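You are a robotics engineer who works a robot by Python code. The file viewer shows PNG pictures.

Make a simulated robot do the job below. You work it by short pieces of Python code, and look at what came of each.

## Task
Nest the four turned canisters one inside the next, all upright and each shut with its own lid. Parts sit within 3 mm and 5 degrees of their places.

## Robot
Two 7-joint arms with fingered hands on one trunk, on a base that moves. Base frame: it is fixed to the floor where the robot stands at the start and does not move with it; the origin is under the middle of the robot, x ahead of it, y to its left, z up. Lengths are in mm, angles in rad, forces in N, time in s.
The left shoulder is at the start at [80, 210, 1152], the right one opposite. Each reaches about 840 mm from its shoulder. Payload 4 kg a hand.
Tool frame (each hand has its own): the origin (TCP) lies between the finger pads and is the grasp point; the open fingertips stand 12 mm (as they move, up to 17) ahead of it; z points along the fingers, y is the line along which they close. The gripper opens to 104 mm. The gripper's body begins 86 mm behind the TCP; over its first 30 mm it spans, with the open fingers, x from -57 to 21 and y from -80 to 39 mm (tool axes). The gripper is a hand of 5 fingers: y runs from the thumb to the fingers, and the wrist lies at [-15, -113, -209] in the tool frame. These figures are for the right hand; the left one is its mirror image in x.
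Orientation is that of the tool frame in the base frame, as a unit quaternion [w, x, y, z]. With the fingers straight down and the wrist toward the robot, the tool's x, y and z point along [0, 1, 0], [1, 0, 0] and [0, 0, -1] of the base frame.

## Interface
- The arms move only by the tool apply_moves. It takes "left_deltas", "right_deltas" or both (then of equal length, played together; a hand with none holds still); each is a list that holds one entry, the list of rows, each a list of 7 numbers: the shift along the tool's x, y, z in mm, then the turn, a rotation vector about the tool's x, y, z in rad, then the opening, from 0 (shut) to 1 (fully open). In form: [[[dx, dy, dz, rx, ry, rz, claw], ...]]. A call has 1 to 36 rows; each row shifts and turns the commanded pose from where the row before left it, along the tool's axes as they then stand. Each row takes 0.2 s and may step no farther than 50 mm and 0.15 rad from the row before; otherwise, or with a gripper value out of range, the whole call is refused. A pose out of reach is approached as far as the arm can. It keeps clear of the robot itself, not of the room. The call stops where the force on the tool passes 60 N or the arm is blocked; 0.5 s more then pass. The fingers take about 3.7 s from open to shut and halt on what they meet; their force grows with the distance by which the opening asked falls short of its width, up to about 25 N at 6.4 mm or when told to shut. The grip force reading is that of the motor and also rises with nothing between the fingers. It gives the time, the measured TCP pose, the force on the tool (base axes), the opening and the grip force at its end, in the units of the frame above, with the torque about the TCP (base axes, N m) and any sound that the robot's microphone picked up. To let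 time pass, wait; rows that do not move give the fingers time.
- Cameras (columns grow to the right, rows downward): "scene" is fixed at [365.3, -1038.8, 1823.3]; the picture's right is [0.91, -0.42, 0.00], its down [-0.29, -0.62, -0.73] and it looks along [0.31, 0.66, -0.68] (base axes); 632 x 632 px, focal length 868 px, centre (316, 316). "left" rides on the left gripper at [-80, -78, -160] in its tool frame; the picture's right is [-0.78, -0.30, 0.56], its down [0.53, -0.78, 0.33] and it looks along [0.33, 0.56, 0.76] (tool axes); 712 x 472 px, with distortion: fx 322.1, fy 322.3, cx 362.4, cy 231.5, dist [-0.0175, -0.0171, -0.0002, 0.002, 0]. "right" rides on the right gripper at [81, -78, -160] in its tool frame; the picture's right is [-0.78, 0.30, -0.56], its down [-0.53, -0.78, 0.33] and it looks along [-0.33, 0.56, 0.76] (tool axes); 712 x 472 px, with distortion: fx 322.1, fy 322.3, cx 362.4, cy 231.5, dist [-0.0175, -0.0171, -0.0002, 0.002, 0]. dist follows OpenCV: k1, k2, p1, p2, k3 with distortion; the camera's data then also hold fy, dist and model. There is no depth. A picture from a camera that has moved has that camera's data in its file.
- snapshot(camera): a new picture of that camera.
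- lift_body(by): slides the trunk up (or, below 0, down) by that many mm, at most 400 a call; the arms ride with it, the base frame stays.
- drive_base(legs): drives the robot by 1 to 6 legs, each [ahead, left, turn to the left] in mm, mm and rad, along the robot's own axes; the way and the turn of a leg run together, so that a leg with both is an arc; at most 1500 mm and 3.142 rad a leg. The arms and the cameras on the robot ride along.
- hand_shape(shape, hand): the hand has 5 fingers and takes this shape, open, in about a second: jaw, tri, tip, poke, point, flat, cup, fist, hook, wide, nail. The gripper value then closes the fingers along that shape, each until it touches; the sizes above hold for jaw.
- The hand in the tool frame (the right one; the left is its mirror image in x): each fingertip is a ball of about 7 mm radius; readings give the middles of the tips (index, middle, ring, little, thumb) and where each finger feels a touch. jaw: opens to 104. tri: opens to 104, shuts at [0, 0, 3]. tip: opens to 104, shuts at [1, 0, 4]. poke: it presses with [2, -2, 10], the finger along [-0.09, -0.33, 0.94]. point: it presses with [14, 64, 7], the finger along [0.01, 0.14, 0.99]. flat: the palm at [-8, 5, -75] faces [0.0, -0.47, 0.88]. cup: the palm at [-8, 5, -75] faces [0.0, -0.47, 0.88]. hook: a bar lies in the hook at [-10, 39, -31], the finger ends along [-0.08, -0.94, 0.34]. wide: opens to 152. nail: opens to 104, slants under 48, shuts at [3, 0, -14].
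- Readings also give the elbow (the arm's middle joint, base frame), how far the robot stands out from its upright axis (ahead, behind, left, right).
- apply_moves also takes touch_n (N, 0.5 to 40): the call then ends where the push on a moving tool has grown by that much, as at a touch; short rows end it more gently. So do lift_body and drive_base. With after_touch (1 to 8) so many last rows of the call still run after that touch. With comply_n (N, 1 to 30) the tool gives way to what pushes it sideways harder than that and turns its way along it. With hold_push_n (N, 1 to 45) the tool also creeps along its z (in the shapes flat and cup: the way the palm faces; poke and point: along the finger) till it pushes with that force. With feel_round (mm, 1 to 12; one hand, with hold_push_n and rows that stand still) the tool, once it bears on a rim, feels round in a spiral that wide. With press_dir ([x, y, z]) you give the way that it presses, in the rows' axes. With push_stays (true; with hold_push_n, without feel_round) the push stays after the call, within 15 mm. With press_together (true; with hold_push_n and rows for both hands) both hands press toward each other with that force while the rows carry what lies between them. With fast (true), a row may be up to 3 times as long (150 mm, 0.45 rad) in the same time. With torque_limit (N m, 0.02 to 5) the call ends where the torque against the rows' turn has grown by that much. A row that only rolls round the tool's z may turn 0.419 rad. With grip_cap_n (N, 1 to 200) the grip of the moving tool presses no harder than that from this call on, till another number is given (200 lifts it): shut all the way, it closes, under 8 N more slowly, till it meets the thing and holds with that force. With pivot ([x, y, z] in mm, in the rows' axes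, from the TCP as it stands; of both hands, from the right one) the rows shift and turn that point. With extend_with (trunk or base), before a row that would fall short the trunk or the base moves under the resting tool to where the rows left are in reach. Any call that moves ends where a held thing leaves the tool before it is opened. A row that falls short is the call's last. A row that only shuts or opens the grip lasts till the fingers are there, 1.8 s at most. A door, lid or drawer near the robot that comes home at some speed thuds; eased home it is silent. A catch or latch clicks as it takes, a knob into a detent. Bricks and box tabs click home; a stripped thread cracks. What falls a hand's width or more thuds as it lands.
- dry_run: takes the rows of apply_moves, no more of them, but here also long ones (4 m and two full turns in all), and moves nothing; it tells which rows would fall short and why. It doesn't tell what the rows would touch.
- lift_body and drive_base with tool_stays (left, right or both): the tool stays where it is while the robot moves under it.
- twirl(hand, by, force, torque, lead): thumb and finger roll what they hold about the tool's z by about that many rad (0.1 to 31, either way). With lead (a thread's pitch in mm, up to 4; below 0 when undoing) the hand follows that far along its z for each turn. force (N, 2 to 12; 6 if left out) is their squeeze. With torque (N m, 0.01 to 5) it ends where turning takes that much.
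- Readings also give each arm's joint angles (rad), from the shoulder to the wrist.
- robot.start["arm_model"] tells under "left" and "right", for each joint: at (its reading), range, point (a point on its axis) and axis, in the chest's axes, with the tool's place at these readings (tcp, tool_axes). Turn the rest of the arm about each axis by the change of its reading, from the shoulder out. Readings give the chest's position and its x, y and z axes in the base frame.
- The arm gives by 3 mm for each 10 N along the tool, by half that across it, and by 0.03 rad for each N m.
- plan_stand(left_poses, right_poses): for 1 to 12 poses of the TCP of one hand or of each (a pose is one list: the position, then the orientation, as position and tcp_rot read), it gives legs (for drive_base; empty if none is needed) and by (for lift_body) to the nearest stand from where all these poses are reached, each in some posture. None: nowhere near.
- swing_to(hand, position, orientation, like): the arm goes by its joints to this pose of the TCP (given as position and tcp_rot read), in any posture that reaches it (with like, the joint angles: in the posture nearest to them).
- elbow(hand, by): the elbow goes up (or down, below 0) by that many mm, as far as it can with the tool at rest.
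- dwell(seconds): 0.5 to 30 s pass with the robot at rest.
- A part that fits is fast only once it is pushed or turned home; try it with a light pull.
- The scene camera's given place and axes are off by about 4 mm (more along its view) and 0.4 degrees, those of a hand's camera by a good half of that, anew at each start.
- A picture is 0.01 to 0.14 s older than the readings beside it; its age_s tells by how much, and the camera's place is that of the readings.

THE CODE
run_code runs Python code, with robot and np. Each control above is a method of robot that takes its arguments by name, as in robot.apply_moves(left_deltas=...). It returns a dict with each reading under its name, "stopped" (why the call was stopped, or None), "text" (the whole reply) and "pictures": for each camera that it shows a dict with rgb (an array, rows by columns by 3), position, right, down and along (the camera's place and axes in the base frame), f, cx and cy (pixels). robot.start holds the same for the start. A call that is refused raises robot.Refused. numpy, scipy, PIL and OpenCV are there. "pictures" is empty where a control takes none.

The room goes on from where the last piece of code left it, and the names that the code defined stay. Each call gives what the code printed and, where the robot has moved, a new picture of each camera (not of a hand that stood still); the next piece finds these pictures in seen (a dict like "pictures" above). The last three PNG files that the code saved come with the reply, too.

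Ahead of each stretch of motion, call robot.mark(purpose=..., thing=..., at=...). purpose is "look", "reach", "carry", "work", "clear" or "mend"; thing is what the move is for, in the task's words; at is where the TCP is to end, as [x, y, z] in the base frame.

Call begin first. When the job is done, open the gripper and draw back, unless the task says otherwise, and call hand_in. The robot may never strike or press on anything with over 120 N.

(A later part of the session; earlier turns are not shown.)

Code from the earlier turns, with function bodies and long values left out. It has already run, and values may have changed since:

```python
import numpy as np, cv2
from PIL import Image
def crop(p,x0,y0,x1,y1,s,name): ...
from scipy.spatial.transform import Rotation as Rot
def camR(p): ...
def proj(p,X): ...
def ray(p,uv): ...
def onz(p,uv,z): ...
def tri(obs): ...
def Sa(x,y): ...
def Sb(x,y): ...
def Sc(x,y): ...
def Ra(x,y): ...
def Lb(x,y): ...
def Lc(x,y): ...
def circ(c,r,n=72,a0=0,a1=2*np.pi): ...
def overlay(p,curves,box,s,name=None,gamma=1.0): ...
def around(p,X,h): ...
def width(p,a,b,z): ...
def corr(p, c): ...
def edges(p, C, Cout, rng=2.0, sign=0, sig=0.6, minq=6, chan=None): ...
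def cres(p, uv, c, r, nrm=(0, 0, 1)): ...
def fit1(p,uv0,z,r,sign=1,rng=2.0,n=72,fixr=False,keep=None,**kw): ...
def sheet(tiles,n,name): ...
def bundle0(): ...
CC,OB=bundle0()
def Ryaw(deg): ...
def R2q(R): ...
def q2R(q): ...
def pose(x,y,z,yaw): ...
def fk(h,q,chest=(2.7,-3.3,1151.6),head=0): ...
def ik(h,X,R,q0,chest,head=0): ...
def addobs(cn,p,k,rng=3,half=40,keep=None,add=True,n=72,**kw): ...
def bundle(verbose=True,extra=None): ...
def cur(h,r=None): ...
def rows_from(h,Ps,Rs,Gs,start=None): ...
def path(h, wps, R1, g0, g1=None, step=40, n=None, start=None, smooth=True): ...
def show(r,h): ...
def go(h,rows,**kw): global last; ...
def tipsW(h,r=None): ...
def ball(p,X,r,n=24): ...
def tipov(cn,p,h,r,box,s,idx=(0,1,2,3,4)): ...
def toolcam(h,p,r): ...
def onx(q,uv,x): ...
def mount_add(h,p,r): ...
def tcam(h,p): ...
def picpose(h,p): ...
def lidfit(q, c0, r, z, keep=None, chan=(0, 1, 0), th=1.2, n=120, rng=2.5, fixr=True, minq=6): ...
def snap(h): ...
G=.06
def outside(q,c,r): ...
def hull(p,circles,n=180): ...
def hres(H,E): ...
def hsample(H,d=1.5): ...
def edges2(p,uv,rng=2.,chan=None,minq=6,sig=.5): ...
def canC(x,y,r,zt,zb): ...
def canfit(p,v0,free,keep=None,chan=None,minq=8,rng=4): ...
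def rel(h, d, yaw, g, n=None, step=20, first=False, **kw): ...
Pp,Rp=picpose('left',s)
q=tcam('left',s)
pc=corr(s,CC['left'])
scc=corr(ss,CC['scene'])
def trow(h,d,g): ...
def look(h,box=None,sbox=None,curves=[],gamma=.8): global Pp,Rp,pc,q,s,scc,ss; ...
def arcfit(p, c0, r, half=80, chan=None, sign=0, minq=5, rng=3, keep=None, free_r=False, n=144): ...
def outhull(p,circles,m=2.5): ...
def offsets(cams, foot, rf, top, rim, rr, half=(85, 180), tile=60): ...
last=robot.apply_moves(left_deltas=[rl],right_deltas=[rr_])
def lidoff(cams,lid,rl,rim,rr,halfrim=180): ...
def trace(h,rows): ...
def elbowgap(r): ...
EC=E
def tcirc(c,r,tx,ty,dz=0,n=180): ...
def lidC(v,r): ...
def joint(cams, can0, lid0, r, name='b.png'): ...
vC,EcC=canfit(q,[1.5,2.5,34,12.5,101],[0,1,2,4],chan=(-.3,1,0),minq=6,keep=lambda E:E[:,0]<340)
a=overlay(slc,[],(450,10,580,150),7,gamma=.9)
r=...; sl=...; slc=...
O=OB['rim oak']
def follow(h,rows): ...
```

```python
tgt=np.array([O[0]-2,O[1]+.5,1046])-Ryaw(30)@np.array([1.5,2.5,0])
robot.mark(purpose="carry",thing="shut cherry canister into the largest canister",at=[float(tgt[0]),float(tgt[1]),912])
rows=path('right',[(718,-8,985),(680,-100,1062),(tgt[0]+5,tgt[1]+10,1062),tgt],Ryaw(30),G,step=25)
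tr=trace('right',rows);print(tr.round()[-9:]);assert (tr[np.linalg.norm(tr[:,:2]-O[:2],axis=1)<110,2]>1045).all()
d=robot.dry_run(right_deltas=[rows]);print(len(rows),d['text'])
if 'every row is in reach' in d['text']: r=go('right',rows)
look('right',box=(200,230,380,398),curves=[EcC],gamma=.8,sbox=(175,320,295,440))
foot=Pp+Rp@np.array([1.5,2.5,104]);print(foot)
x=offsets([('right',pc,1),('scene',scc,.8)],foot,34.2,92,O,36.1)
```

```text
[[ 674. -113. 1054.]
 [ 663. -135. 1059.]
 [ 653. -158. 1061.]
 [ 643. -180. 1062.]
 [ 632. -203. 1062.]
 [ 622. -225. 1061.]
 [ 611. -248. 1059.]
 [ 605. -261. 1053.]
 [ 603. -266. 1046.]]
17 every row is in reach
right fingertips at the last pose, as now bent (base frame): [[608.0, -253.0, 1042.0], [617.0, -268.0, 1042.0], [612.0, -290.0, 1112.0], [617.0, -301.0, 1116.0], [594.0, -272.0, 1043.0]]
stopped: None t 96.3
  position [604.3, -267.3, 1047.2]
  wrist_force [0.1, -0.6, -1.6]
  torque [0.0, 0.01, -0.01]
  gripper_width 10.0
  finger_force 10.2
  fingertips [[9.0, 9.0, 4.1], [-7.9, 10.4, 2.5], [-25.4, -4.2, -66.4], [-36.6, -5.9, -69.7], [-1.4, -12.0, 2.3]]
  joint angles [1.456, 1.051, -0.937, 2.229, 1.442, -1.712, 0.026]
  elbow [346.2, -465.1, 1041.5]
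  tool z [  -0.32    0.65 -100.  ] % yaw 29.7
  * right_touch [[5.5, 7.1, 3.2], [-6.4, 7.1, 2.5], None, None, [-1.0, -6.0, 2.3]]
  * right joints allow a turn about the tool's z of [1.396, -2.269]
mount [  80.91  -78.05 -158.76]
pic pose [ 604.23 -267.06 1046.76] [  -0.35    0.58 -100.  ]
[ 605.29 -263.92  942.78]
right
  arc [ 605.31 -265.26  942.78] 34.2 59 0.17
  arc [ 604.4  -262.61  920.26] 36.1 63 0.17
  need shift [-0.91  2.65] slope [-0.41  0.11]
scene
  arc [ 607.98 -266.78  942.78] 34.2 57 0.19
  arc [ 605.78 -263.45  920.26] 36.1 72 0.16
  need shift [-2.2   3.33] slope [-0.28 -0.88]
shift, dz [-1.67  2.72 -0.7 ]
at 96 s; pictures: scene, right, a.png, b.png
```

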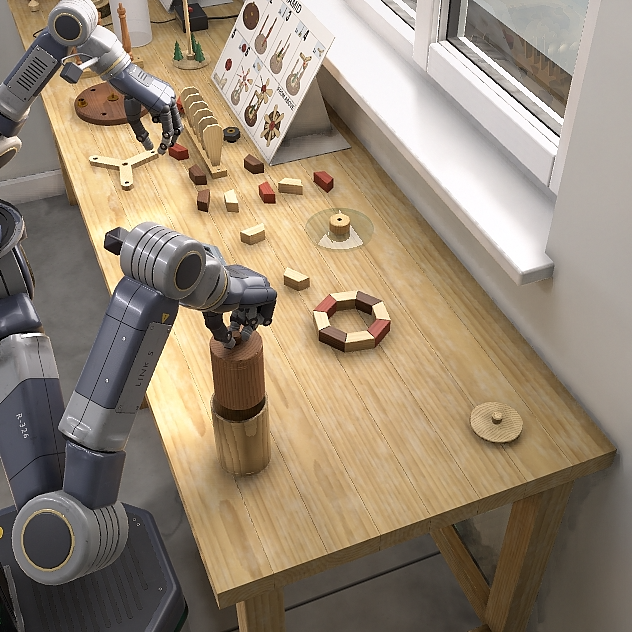

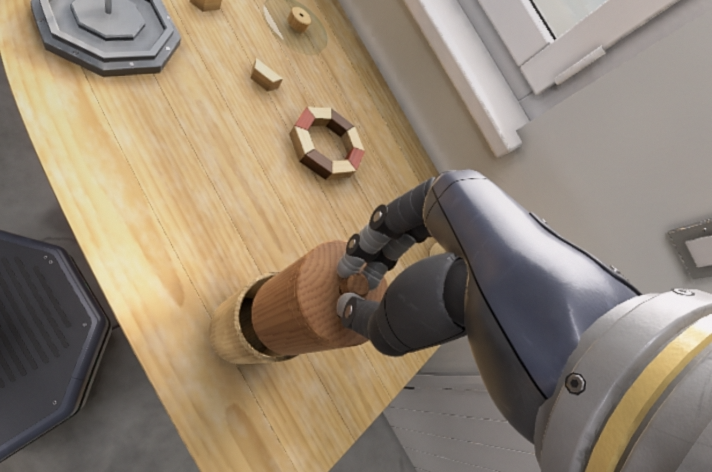

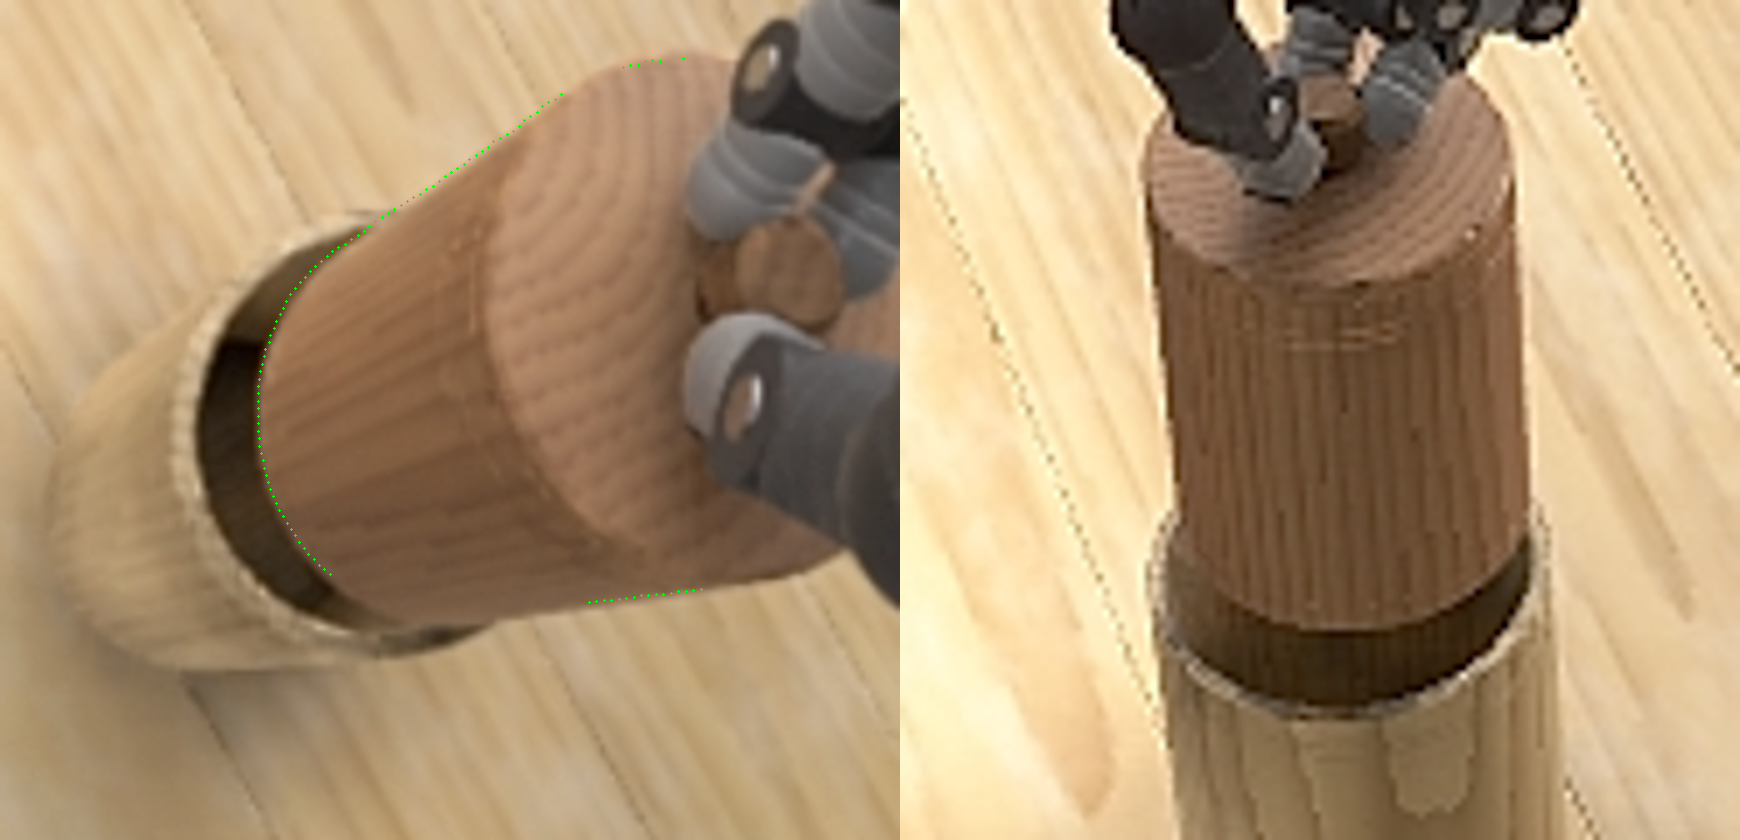

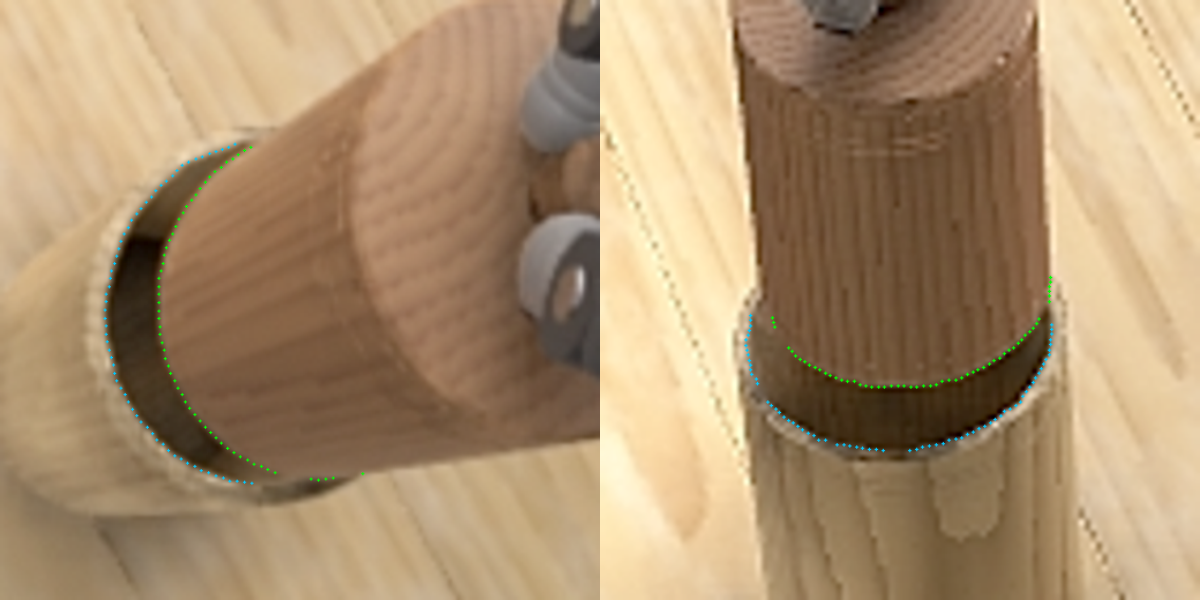

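```python
r=rel('right',(-1.8,2.7,-16),None,G,n=4,first=True)
look('right',box=(200,230,380,398),curves=[EcC],gamma=.8,sbox=(175,320,295,440))
foot=Pp+Rp@np.array([.7,2,104]);print(foot)
x=offsets([('right',pc,1),('scene',scc,.8)],foot,34.2,92,O,36.1)
```

```text
stopped: None t 97.4
  position [601.4, -265.2, 1030.9]
  wrist_force [0.4, -0.2, -1.1]
  torque [0.0, -0.02, 0.02]
  gripper_width 10.0
  finger_force 10.1
  fingertips [[9.0, 9.0, 4.1], [-7.9, 10.4, 2.5], [-25.4, -4.2, -66.4], [-36.6, -5.9, -69.7], [-1.4, -12.0, 2.3]]
  joint angles [1.485, 0.988, -0.993, 2.251, 1.382, -1.702, -0.005]
  elbow [332.5, -454.9, 1027.7]
  tool z [  -0.25    0.37 -100.  ] % yaw 29.7
  * right_touch [[4.5, 7.4, 3.2], [-6.0, 7.7, 3.1], None, None, [-0.9, -6.3, 1.9]]
  * right joints allow a turn about the tool's z of [1.571, -2.443]
mount [  82.11  -76.19 -159.21]
pic pose [ 602.09 -262.84 1030.73] [  -0.39    0.5  -100.  ]
[ 603.06 -260.71  926.74]
right
  arc [ 600.58 -258.89  926.74] 34.2 39 0.35
  arc [ 603.15 -264.15  920.26] 36.1 19 0.13
  need shift [ 2.58 -5.25] slope [-0.4  0.1]
scene
  arc [ 605.56 -265.11  926.74] 34.2 60 0.14
  arc [ 601.31 -264.92  920.26] 36.1 39 0.34
  need shift [-4.24  0.19] slope [-0.27 -0.86]
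shift, dz [-1.92 -4.58 -5.24]
at 97 s; pictures: scene, right, a.png, b.png
```

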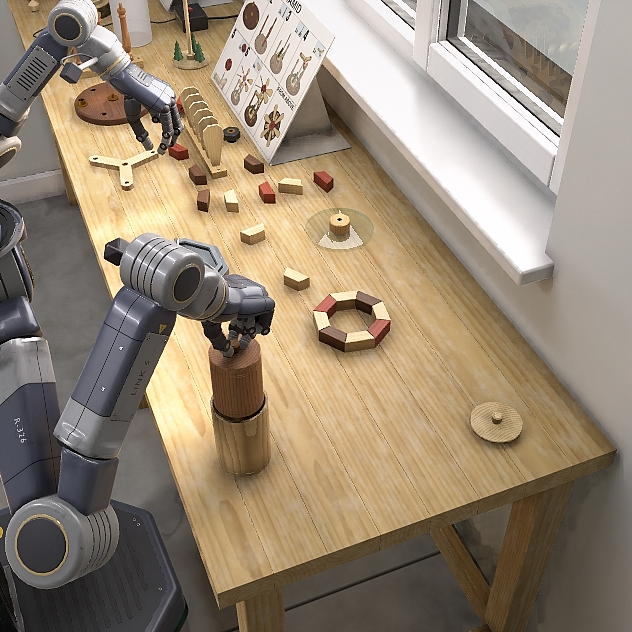

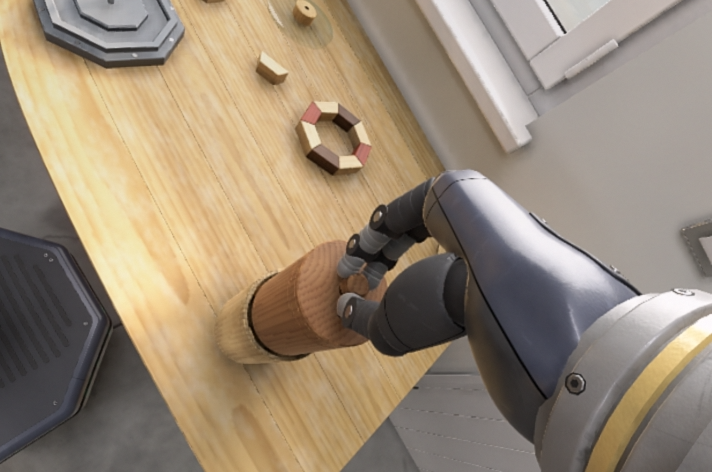

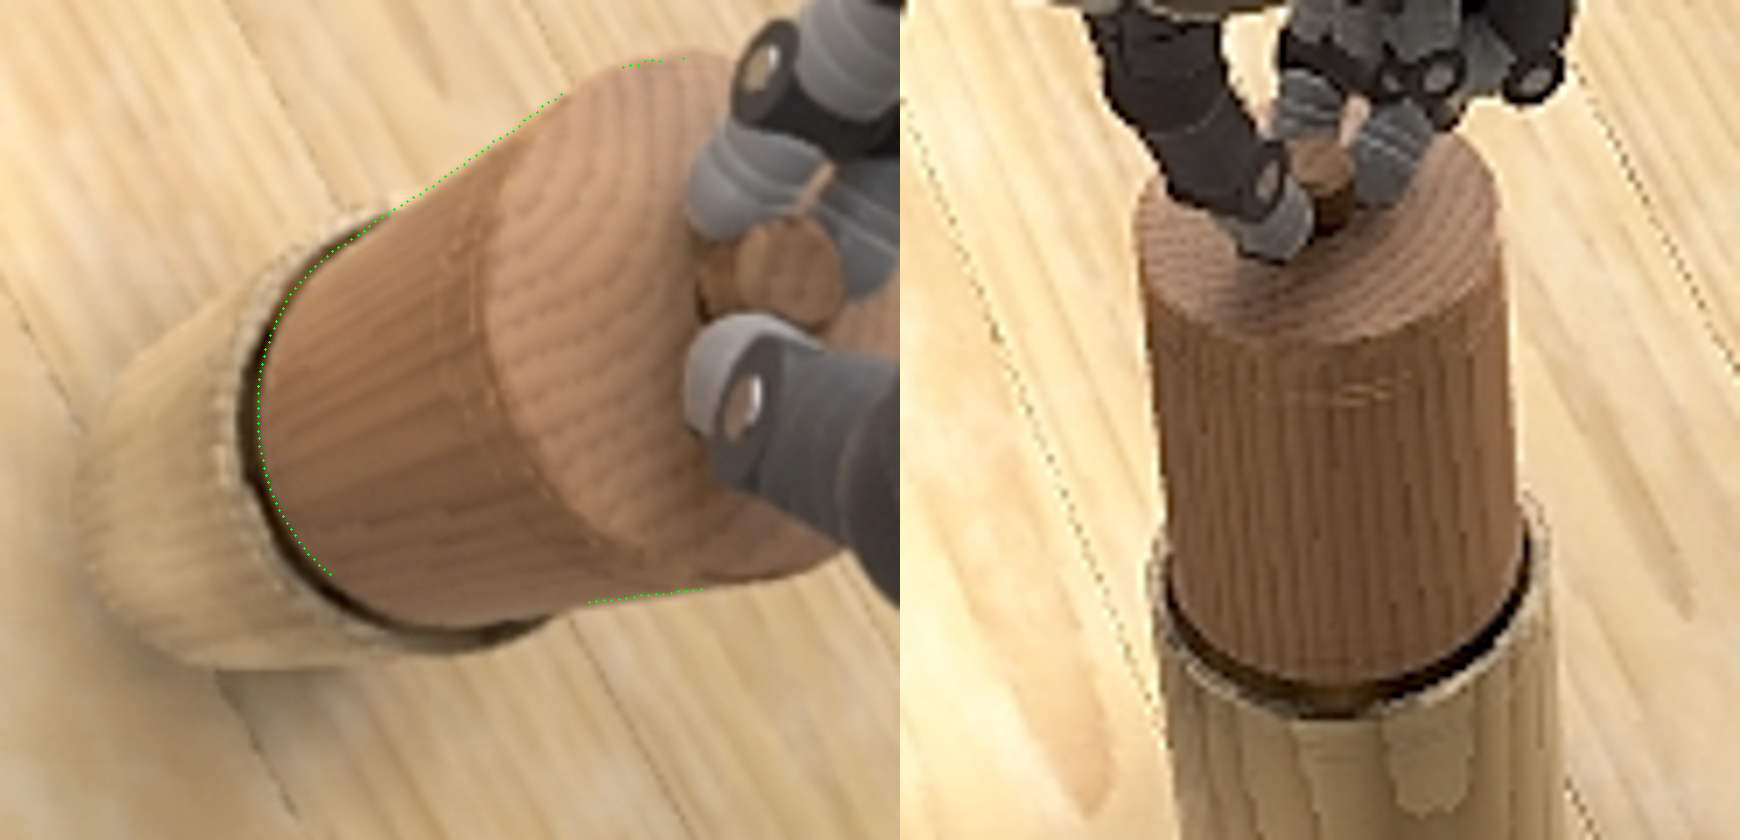

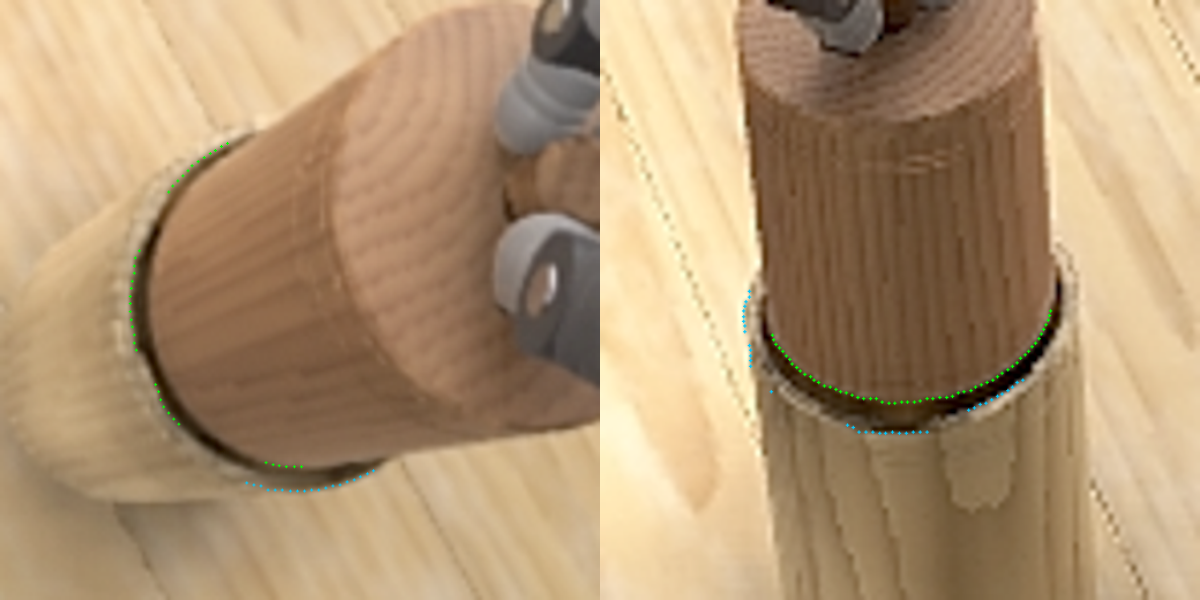

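```python
T=[]
for p,f0,r0 in ((pc,foot,O+[-1.5,1.5,0]),(scc,[605.5,-265,foot[2]],O)):
    c1,E1=arcfit(p,f0,34.2,80,sign=-1,rng=1.5);c2,E2=arcfit(p,r0,36.1,80,sign=1,rng=1.5);print('need',(c2-c1)[:2])
    T.append(overlay(p,[E1,E2],around(p,c2,55),7))
sheet(T,2,'b.png')
```

```text
arc [ 603.32 -261.06  926.74] 34.2 63 0.19
  arc [ 603.86 -260.7   920.26] 36.1 47 0.29
need [0.54 0.36]
  arc [ 605.54 -265.1   926.74] 34.2 64 0.15
  arc [ 605.76 -263.49  920.26] 36.1 51 0.16
need [0.22 1.61]
at 97 s; pictures: b.png
```

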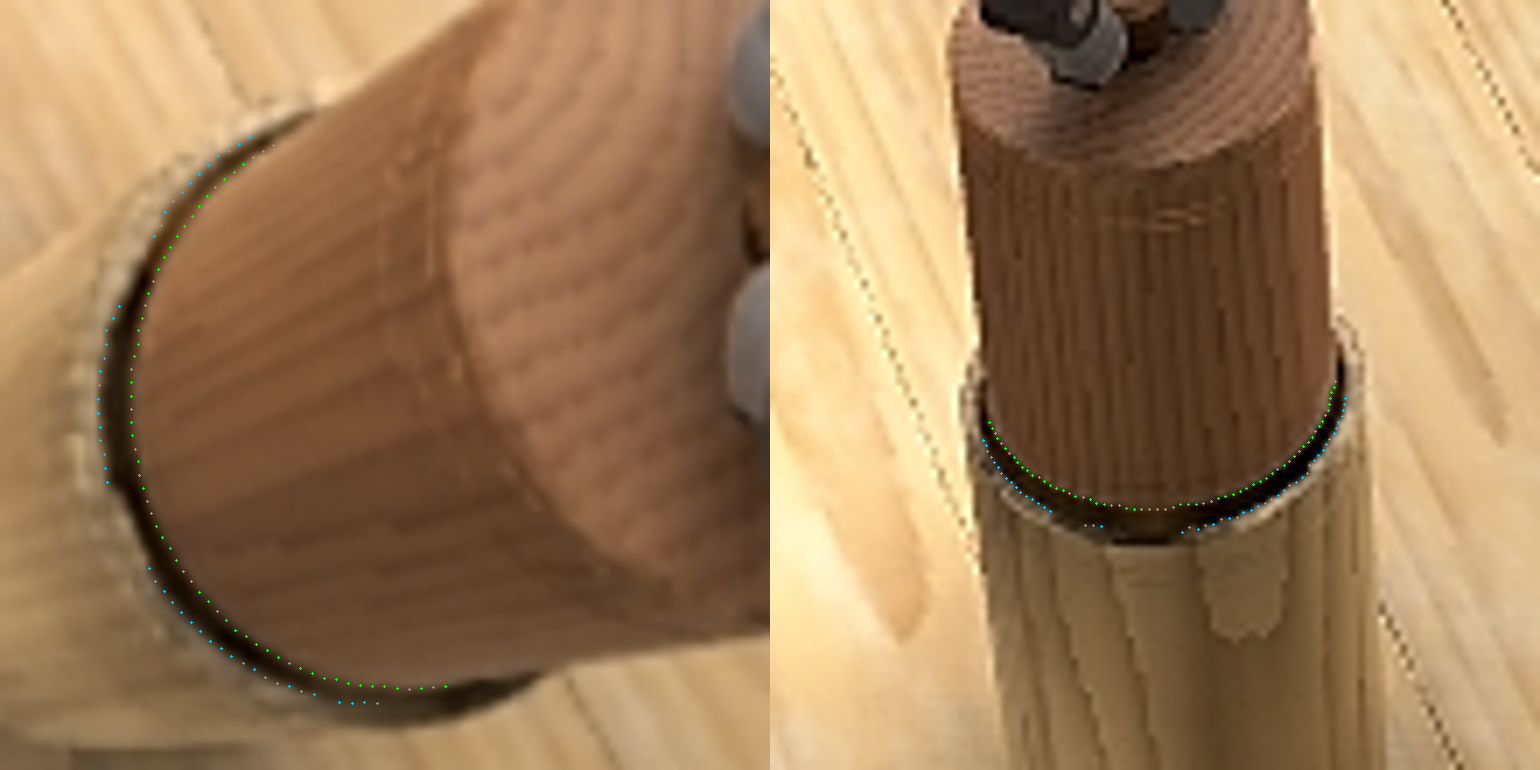

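```python
rows=[trow('right',(0,.4,-3),G)]+[[0,0,4,0,0,0,G]]*2+[trow('right',(0,0,-5),G)]*20+[[0,0,1.5,0,0,0,G]]*12
r=go('right',rows,touch_n=2.5)
look('right',box=(230,210,410,378),curves=[],gamma=.8,sbox=(180,360,300,480))
```

```text
stopped: stopped in row 31 (right hand): the force on the tool changed by as much as was asked; the commanded pose now lies on the row's line, as far along as the tool got t 104.0
  position [601.6, -263.2, 911.5]
  wrist_force [-0.3, 0.3, -0.4]
  torque [-0.01, 0.03, 0.03]
  gripper_width 8.6
  finger_force 10.2
  fingertips [[8.4, 9.4, 4.5], [-9.0, 10.6, 4.1], [-25.4, -4.2, -66.4], [-36.6, -5.9, -69.7], [-0.7, -12.9, 2.4]]
  joint angles [1.859, 0.529, -1.48, 2.213, 0.955, -1.576, -0.426]
  elbow [266.7, -350.6, 941.6]
  tool z [   0.2     0.35 -100.  ] % yaw 30.2
  * right_touch [[3.8, 7.1, 4.1], [-5.6, 7.9, 3.7], None, None, [-2.8, -7.2, 2.2]]
  * right joints allow a turn about the tool's z of [2.094, -3.491]
  * stopped in row 31 (right hand) the force on the tool changed by as much as was asked; the commanded pose now lies on the row's line, as far along as the tool got
mount [  80.49  -76.73 -159.51]
pic pose [ 602.19 -263.03  911.45] [  -0.15    0.31 -100.  ]
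at 104 s; pictures: scene, right, a.png
```

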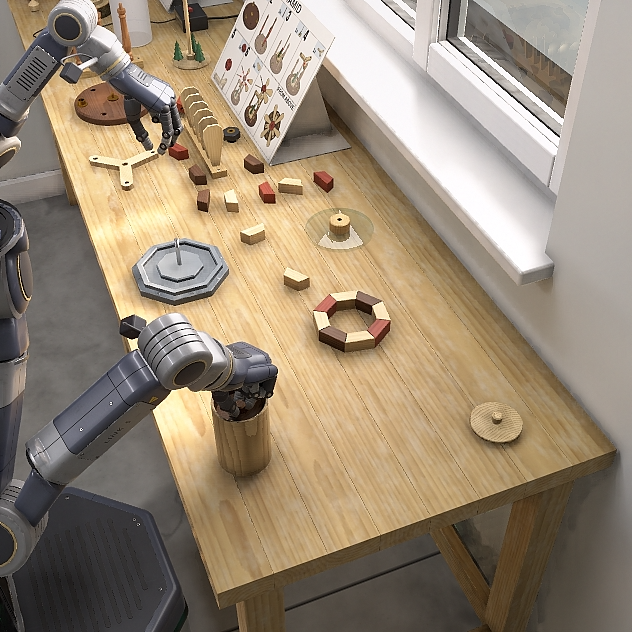

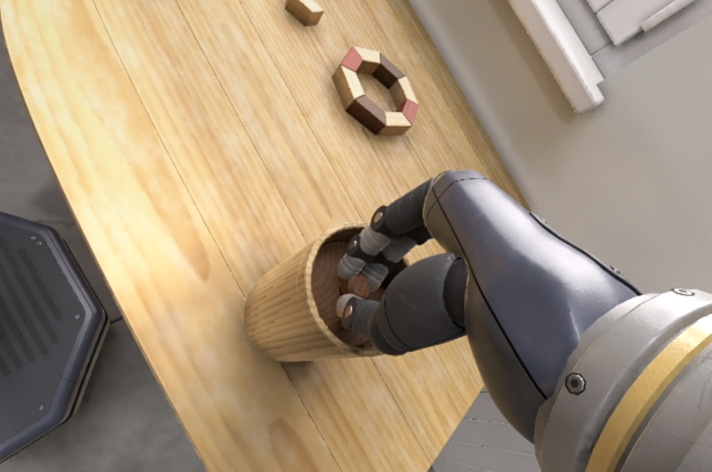

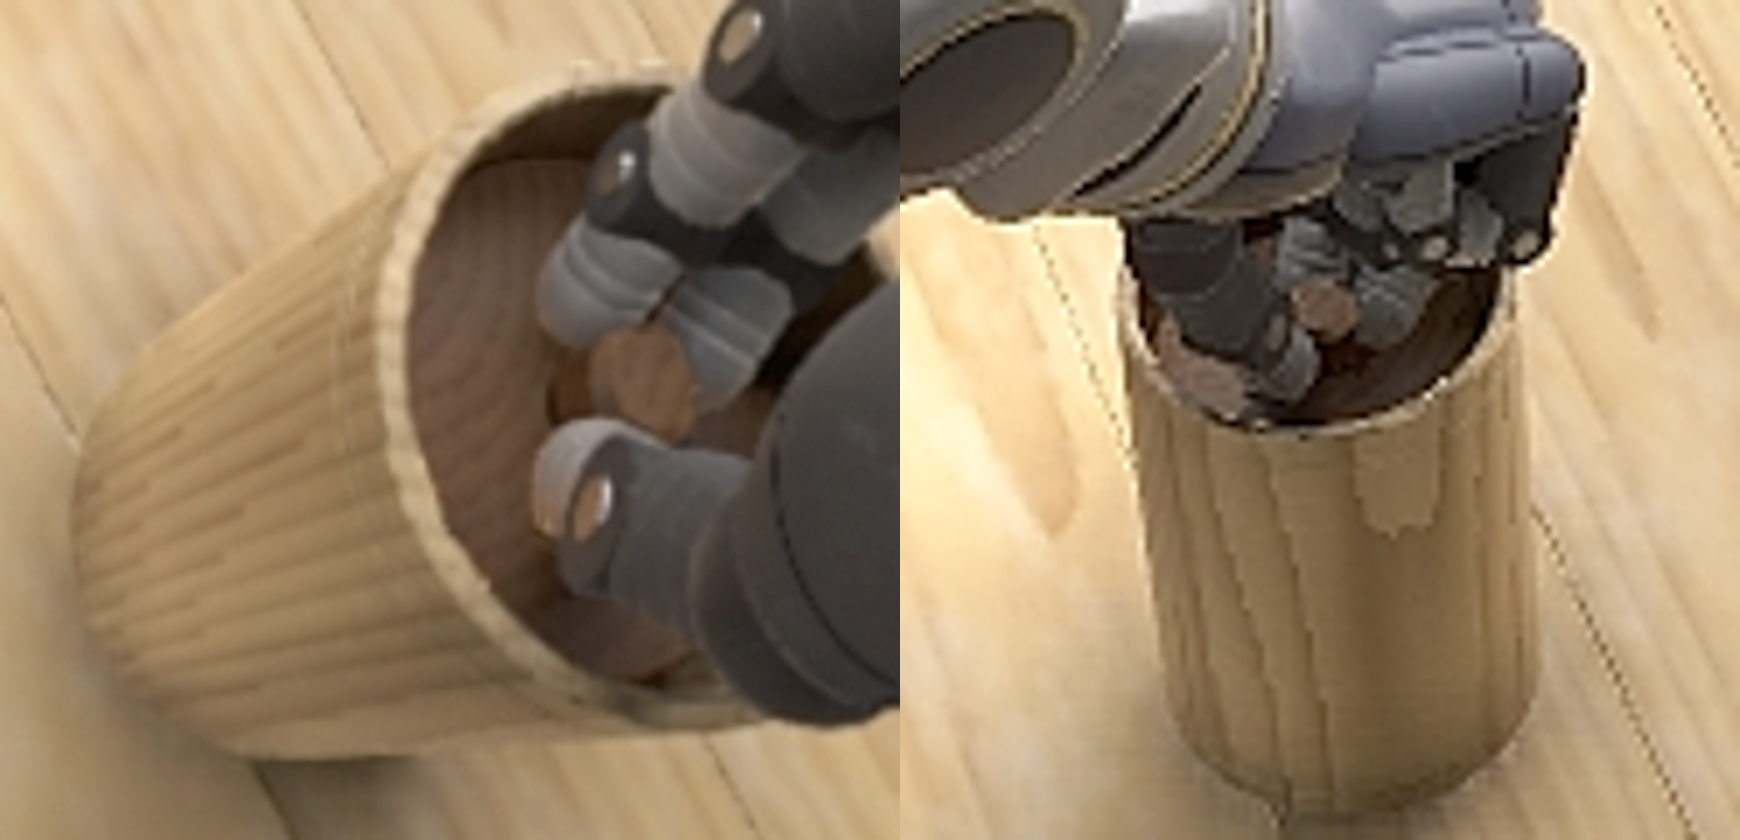

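```python
robot.mark(purpose="clear",thing="shut cherry canister",at=[602,-263,935])
r=go('right',[[0,0,0,0,0,0,.15],[0,0,-1.5,0,0,0,.15],[0,0,-3,0,0,0,.15],[0,0,-5,0,0,0,.15],[0,0,-7,0,0,0,.19],[0,0,-9,0,0,0,.19]],grip_cap_n=10)
look('right',box=(230,210,410,378),curves=[],gamma=.8,sbox=(180,360,300,480))
cO,_=arcfit(pc,O+[-1,1,0],36.1,120,sign=1);cOs,_=arcfit(scc,O,36.1,85,sign=1)
for yaw in (0,-12):
    L=np.array([971.3,-372.2,809.4]);tgt=np.array([L[0],L[1],862])-Ryaw(yaw)@np.array([2,2.2,0])
    rows=path('right',[(604,-264,985),(900,-352,960),tgt+[0,0,40],tgt],Ryaw(yaw),.22,step=38)
    print(yaw,len(rows),robot.dry_run(right_deltas=[rows+[[0,0,42,0,0,0,.22]]])['text']);print(trace('right',rows)[:4])
```

```text
stopped: None t 106.9
  position [601.8, -263.7, 936.0]
  wrist_force [-0.9, 0.1, -0.7]
  torque [-0.01, -0.01, -0.01]
  gripper_width 20.5
  finger_force 0.1
  fingertips [[9.4, 16.0, 4.4], [-9.6, 16.9, 3.7], [-24.4, -6.4, -55.6], [-36.3, -8.7, -61.6], [-0.4, -17.4, 3.4]]
  joint angles [1.745, 0.599, -1.351, 2.241, 1.025, -1.621, -0.337]
  elbow [281.7, -371.2, 953.9]
  tool z [   0.2     0.35 -100.  ] % yaw 30.2
  * right joints allow a turn about the tool's z of [1.222, -3.491]
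mount [  82.14  -77.97 -160.81]
pic pose [ 600.55 -262.99  937.24] [  -0.09    0.29 -100.  ]
  arc [ 605.23 -262.48  920.26] 36.1 72 0.33
  arc [ 607.81 -263.85  920.26] 36.1 60 0.18
0 15 every row is in reach
right fingertips at the last pose, as now bent (base frame): [[985.0, -365.0, 817.0], [986.0, -383.0, 817.0], [962.0, -399.0, 877.0], [960.0, -410.0, 883.0], [952.0, -374.0, 818.0]]
[[ 602.34 -263.77  947.93]
 [ 608.94 -265.58  968.95]
 [ 642.44 -275.47  975.89]
 [ 676.77 -285.65  976.74]]
-12 15 every row is in reach
right fingertips at the last pose, as now bent (base frame): [[986.0, -368.0, 817.0], [983.0, -386.0, 817.0], [956.0, -396.0, 877.0], [952.0, -407.0, 883.0], [952.0, -370.0, 818.0]]
[[ 602.34 -263.77  947.92]
 [ 608.91 -265.57  968.94]
 [ 642.38 -275.45  975.88]
 [ 676.69 -285.62  976.74]]
at 107 s; pictures: scene, right, a.png
```

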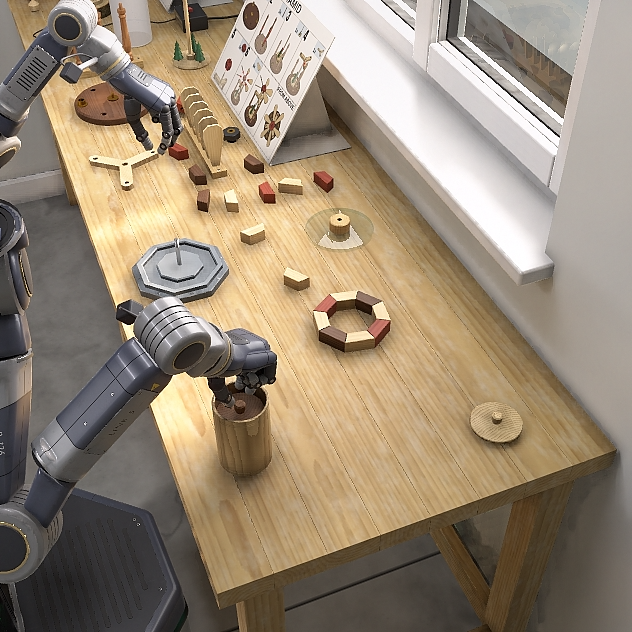

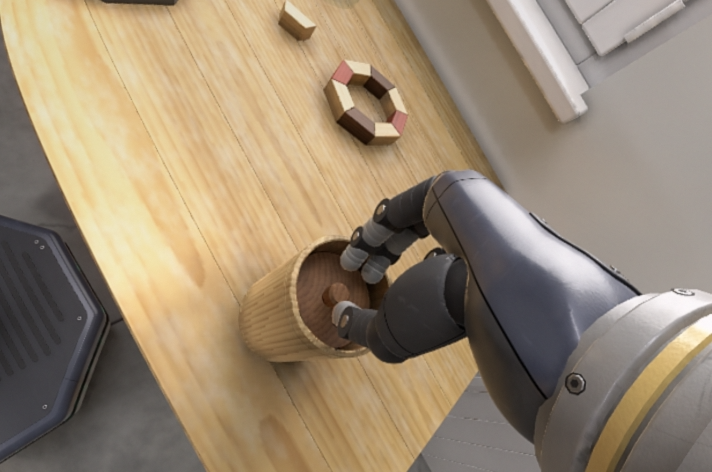

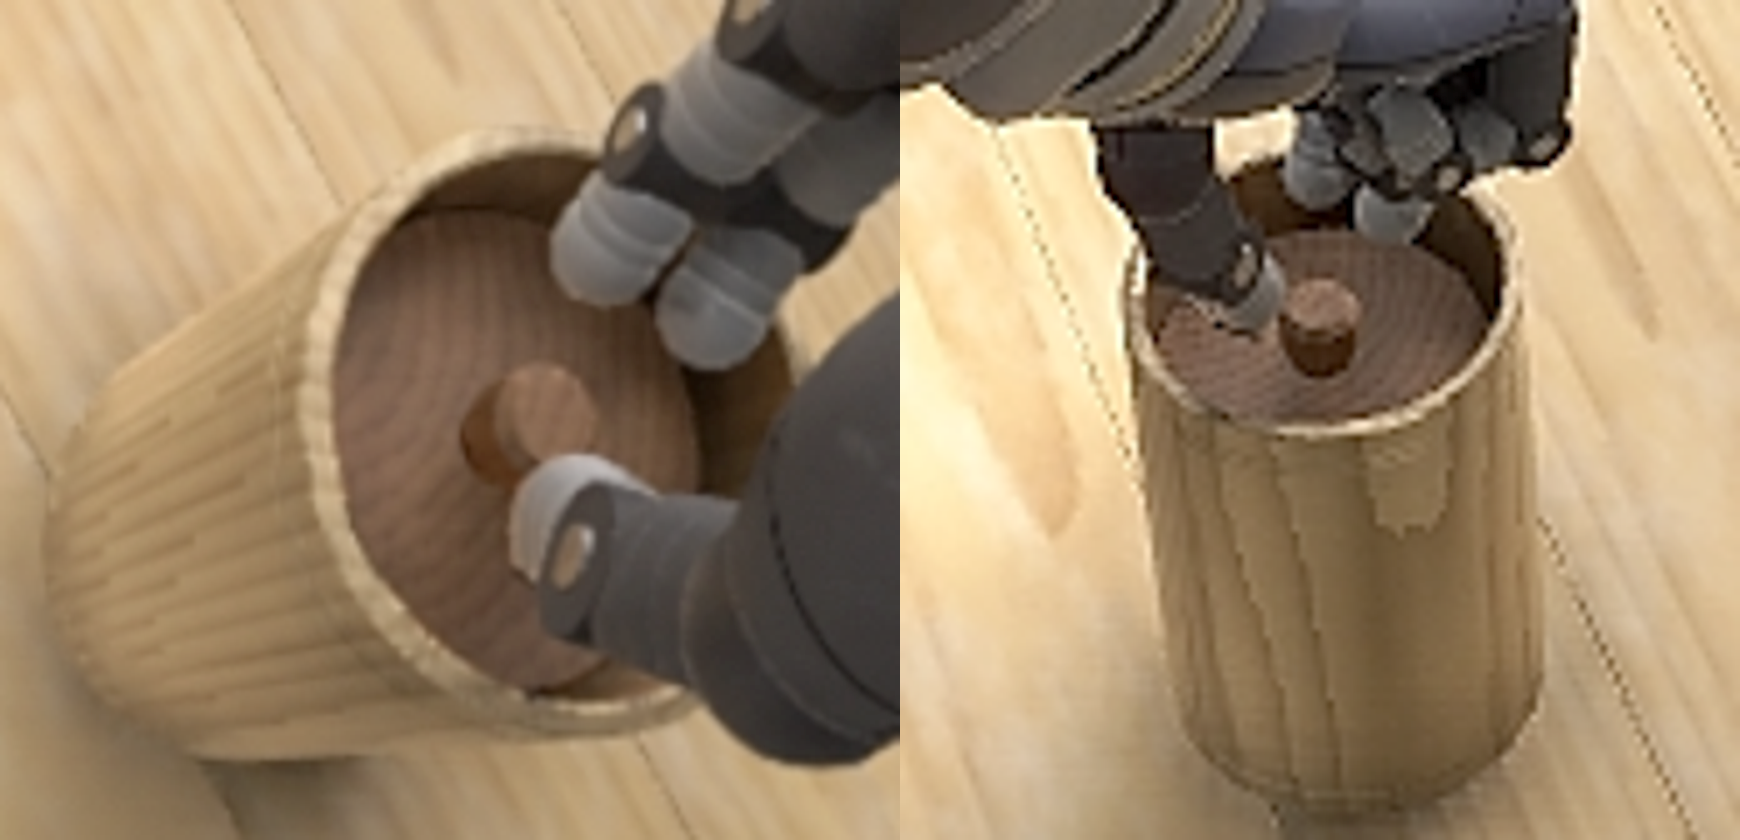

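```python
tgt=np.array([L[0],L[1],862])-Ryaw(0)@np.array([2,2.2,0])
rows=path('right',[(604,-264,985),(900,-352,960),tgt+[0,0,40],tgt],Ryaw(0),.22,step=38)
F=follow('right',rows+[[0,0,42,0,0,0,.22]]);gaps=[elbowgap({'right_elbow':f[7:]}) for f in F];print(F[:,7:].round()[-8:],np.round(gaps))
if min(gaps)>100:
    robot.mark(purpose="reach",thing="lid of the largest canister",at=[float(tgt[0]),float(tgt[1]),823])
    r=go('right',rows);print(elbowgap(r))
    look('right',box=(250,235,390,375))
    c,rr,E,sd=lidfit(pc,L[:2],39.4,809.4,fixr=False,minq=3,chan=None,rng=2);print(c,rr,len(E),sd,'in tool',Rp.T@(c-Pp))
    overlay(pc,[E,circ(c+[0,0,15.5],5.7,24)],(250,235,390,375),7,'b.png')
```

```text
[[ 466. -428. 1050.]
 [ 489. -420. 1062.]
 [ 511. -409. 1073.]
 [ 531. -394. 1081.]
 [ 549. -376. 1086.]
 [ 552. -368. 1081.]
 [ 552. -365. 1077.]
 [ 556. -351. 1068.]] [301. 294. 281. 269. 258. 248. 237. 228. 219. 211. 203. 195. 187. 179. 174. 160.]
stopped: None t 111.0
  position [968.8, -374.1, 862.8]
  wrist_force [0.6, 0.4, 0.2]
  torque [-0.02, 0.01, -0.03]
  gripper_width 23.3
  finger_force 0.1
  fingertips [[8.8, 18.4, 3.4], [-9.1, 18.5, 4.2], [-24.4, -6.4, -55.6], [-36.3, -8.7, -61.6], [0.1, -18.7, 2.2]]
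  joint angles [0.56, 1.178, -0.962, 0.545, 0.955, -0.874, -0.157]
  elbow [550.6, -368.2, 1077.0]
  tool z [   0.     -0.28 -100.  ] % yaw 0.1
  * right joints allow a turn about the tool's z of [1.047, -0.349]
175.32955549901524
mount [  81.06  -78.09 -159.03]
pic pose [ 968.28 -373.94  862.42] [  -0.12   -0.22 -100.  ]
[ 970.96 -372.32  809.4 ] 39.070375723227556 90 0.27318452196682896 in tool [ 1.74  2.75 53.01]
at 111 s; pictures: scene, right, a.png, b.png
```

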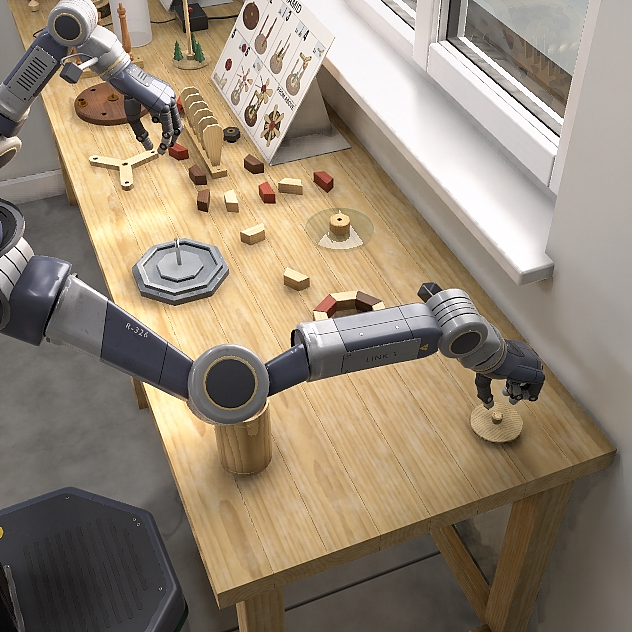

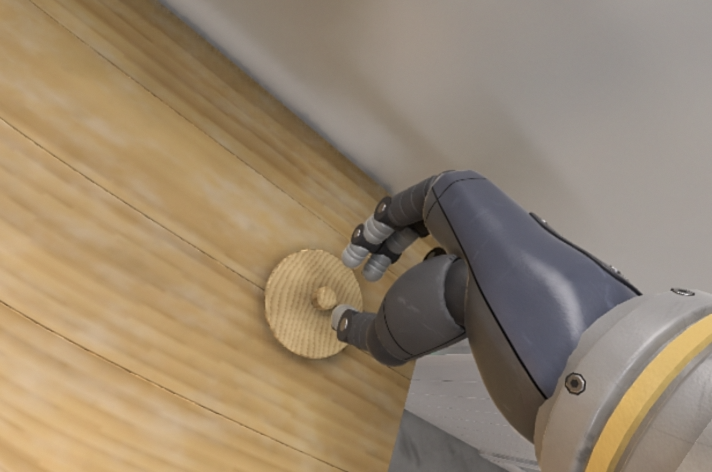

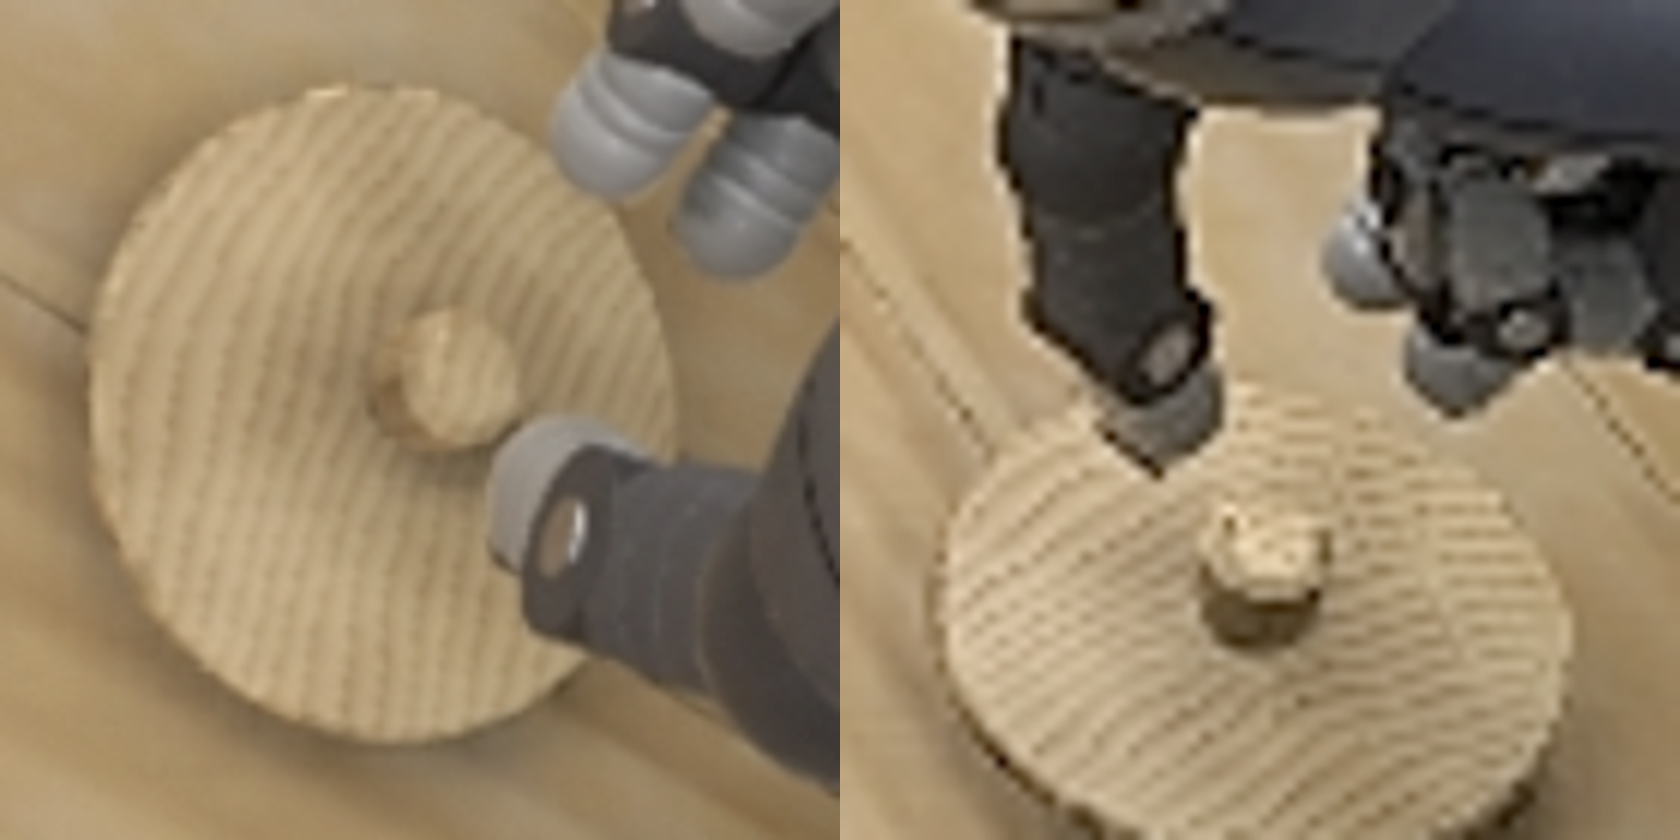

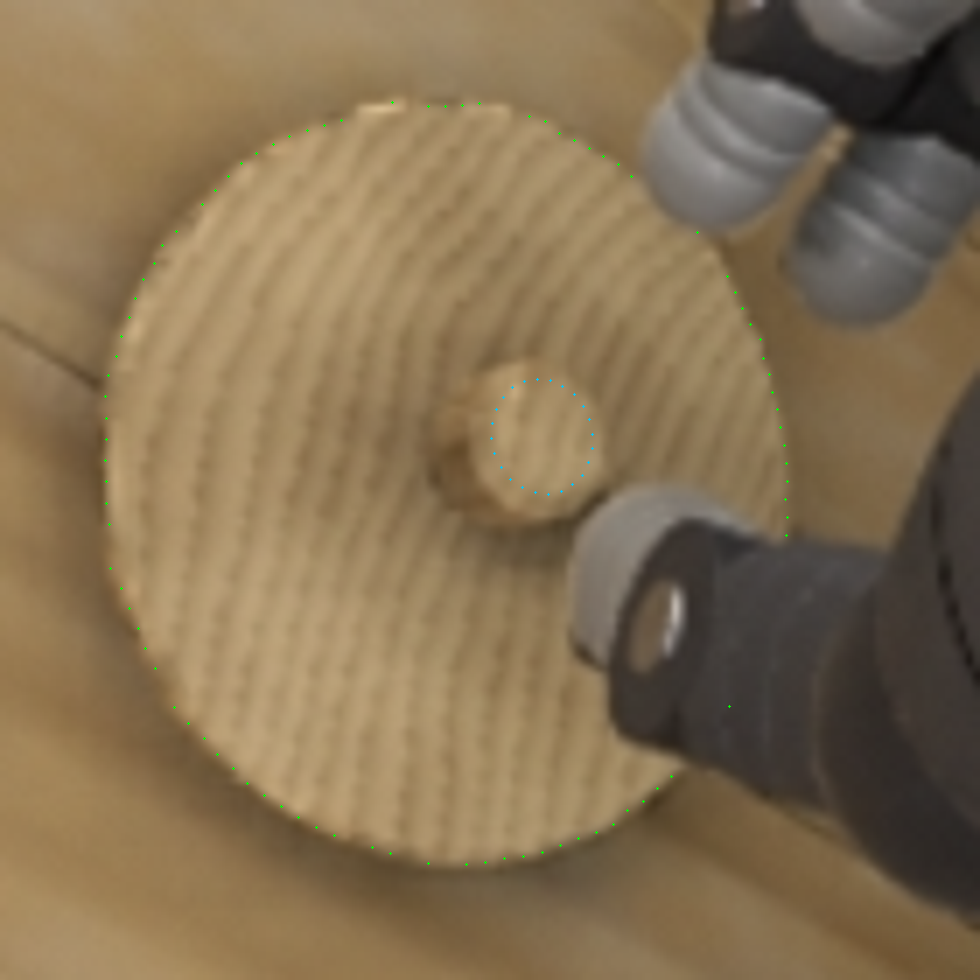

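```python
cL4=c.copy()
r=rel('right',(0,0,-39.2),None,.22,n=5)
look('right',box=(270,220,420,360),gamma=.8)
c,rr,E,sd=lidfit(pc,cL4[:2],39,809.4,fixr=False,minq=3,chan=None,rng=2.5);ct=Rp.T@(c-Pp);print(c,rr,len(E),sd,'in tool',ct)
if abs(ct[0]-2.2)<1.5 and abs(ct[1]-2)<2 and abs(rr-39)<.7 and abs(ct[2]-14)<1.6:
    r=go('right',[[float(ct[0]-2.2)*.7,float(ct[1]-2)*.7,0,0,0,0,G]]+[[0,0,0,0,0,0,G]]*4,grip_cap_n=10)
    look('right',box=(270,220,420,360),curves=[E],gamma=.8)
    ct,rr,E,sd=lidfit(q,(2.2,2.2),38.8,ct[2],fixr=False,minq=3,chan=None);print(ct,rr,len(E),sd)
overlay(q,[E,circ(ct-[0,0,15.5],5.7,24)],(270,220,420,360),7,'b.png',gamma=.8)
```

```text
stopped: None t 112.5
  position [968.7, -373.0, 822.2]
  wrist_force [-0.4, 0.3, 0.3]
  torque [-0.01, -0.01, -0.01]
  gripper_width 23.3
  finger_force 0.1
  fingertips [[8.8, 18.4, 3.4], [-9.1, 18.5, 4.2], [-24.4, -6.4, -55.6], [-36.3, -8.7, -61.6], [0.1, -18.7, 2.2]]
  joint angles [0.511, 1.143, -0.934, 0.428, 0.974, -0.782, -0.236]
  elbow [556.0, -352.4, 1066.8]
  tool z [   0.     -0.28 -100.  ] % yaw 0.1
  * right joints allow a turn about the tool's z of [1.047, -0.175]
mount [  79.05  -77.59 -161.12]
pic pose [ 968.78 -374.62  823.83] [  -0.1    -0.17 -100.  ]
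[ 970.93 -374.07  809.4 ] 39.03130293311935 59 0.22194668468079615 in tool [ 0.57  2.17 14.42]
at 112 s; pictures: scene, right, a.png, b.png
```

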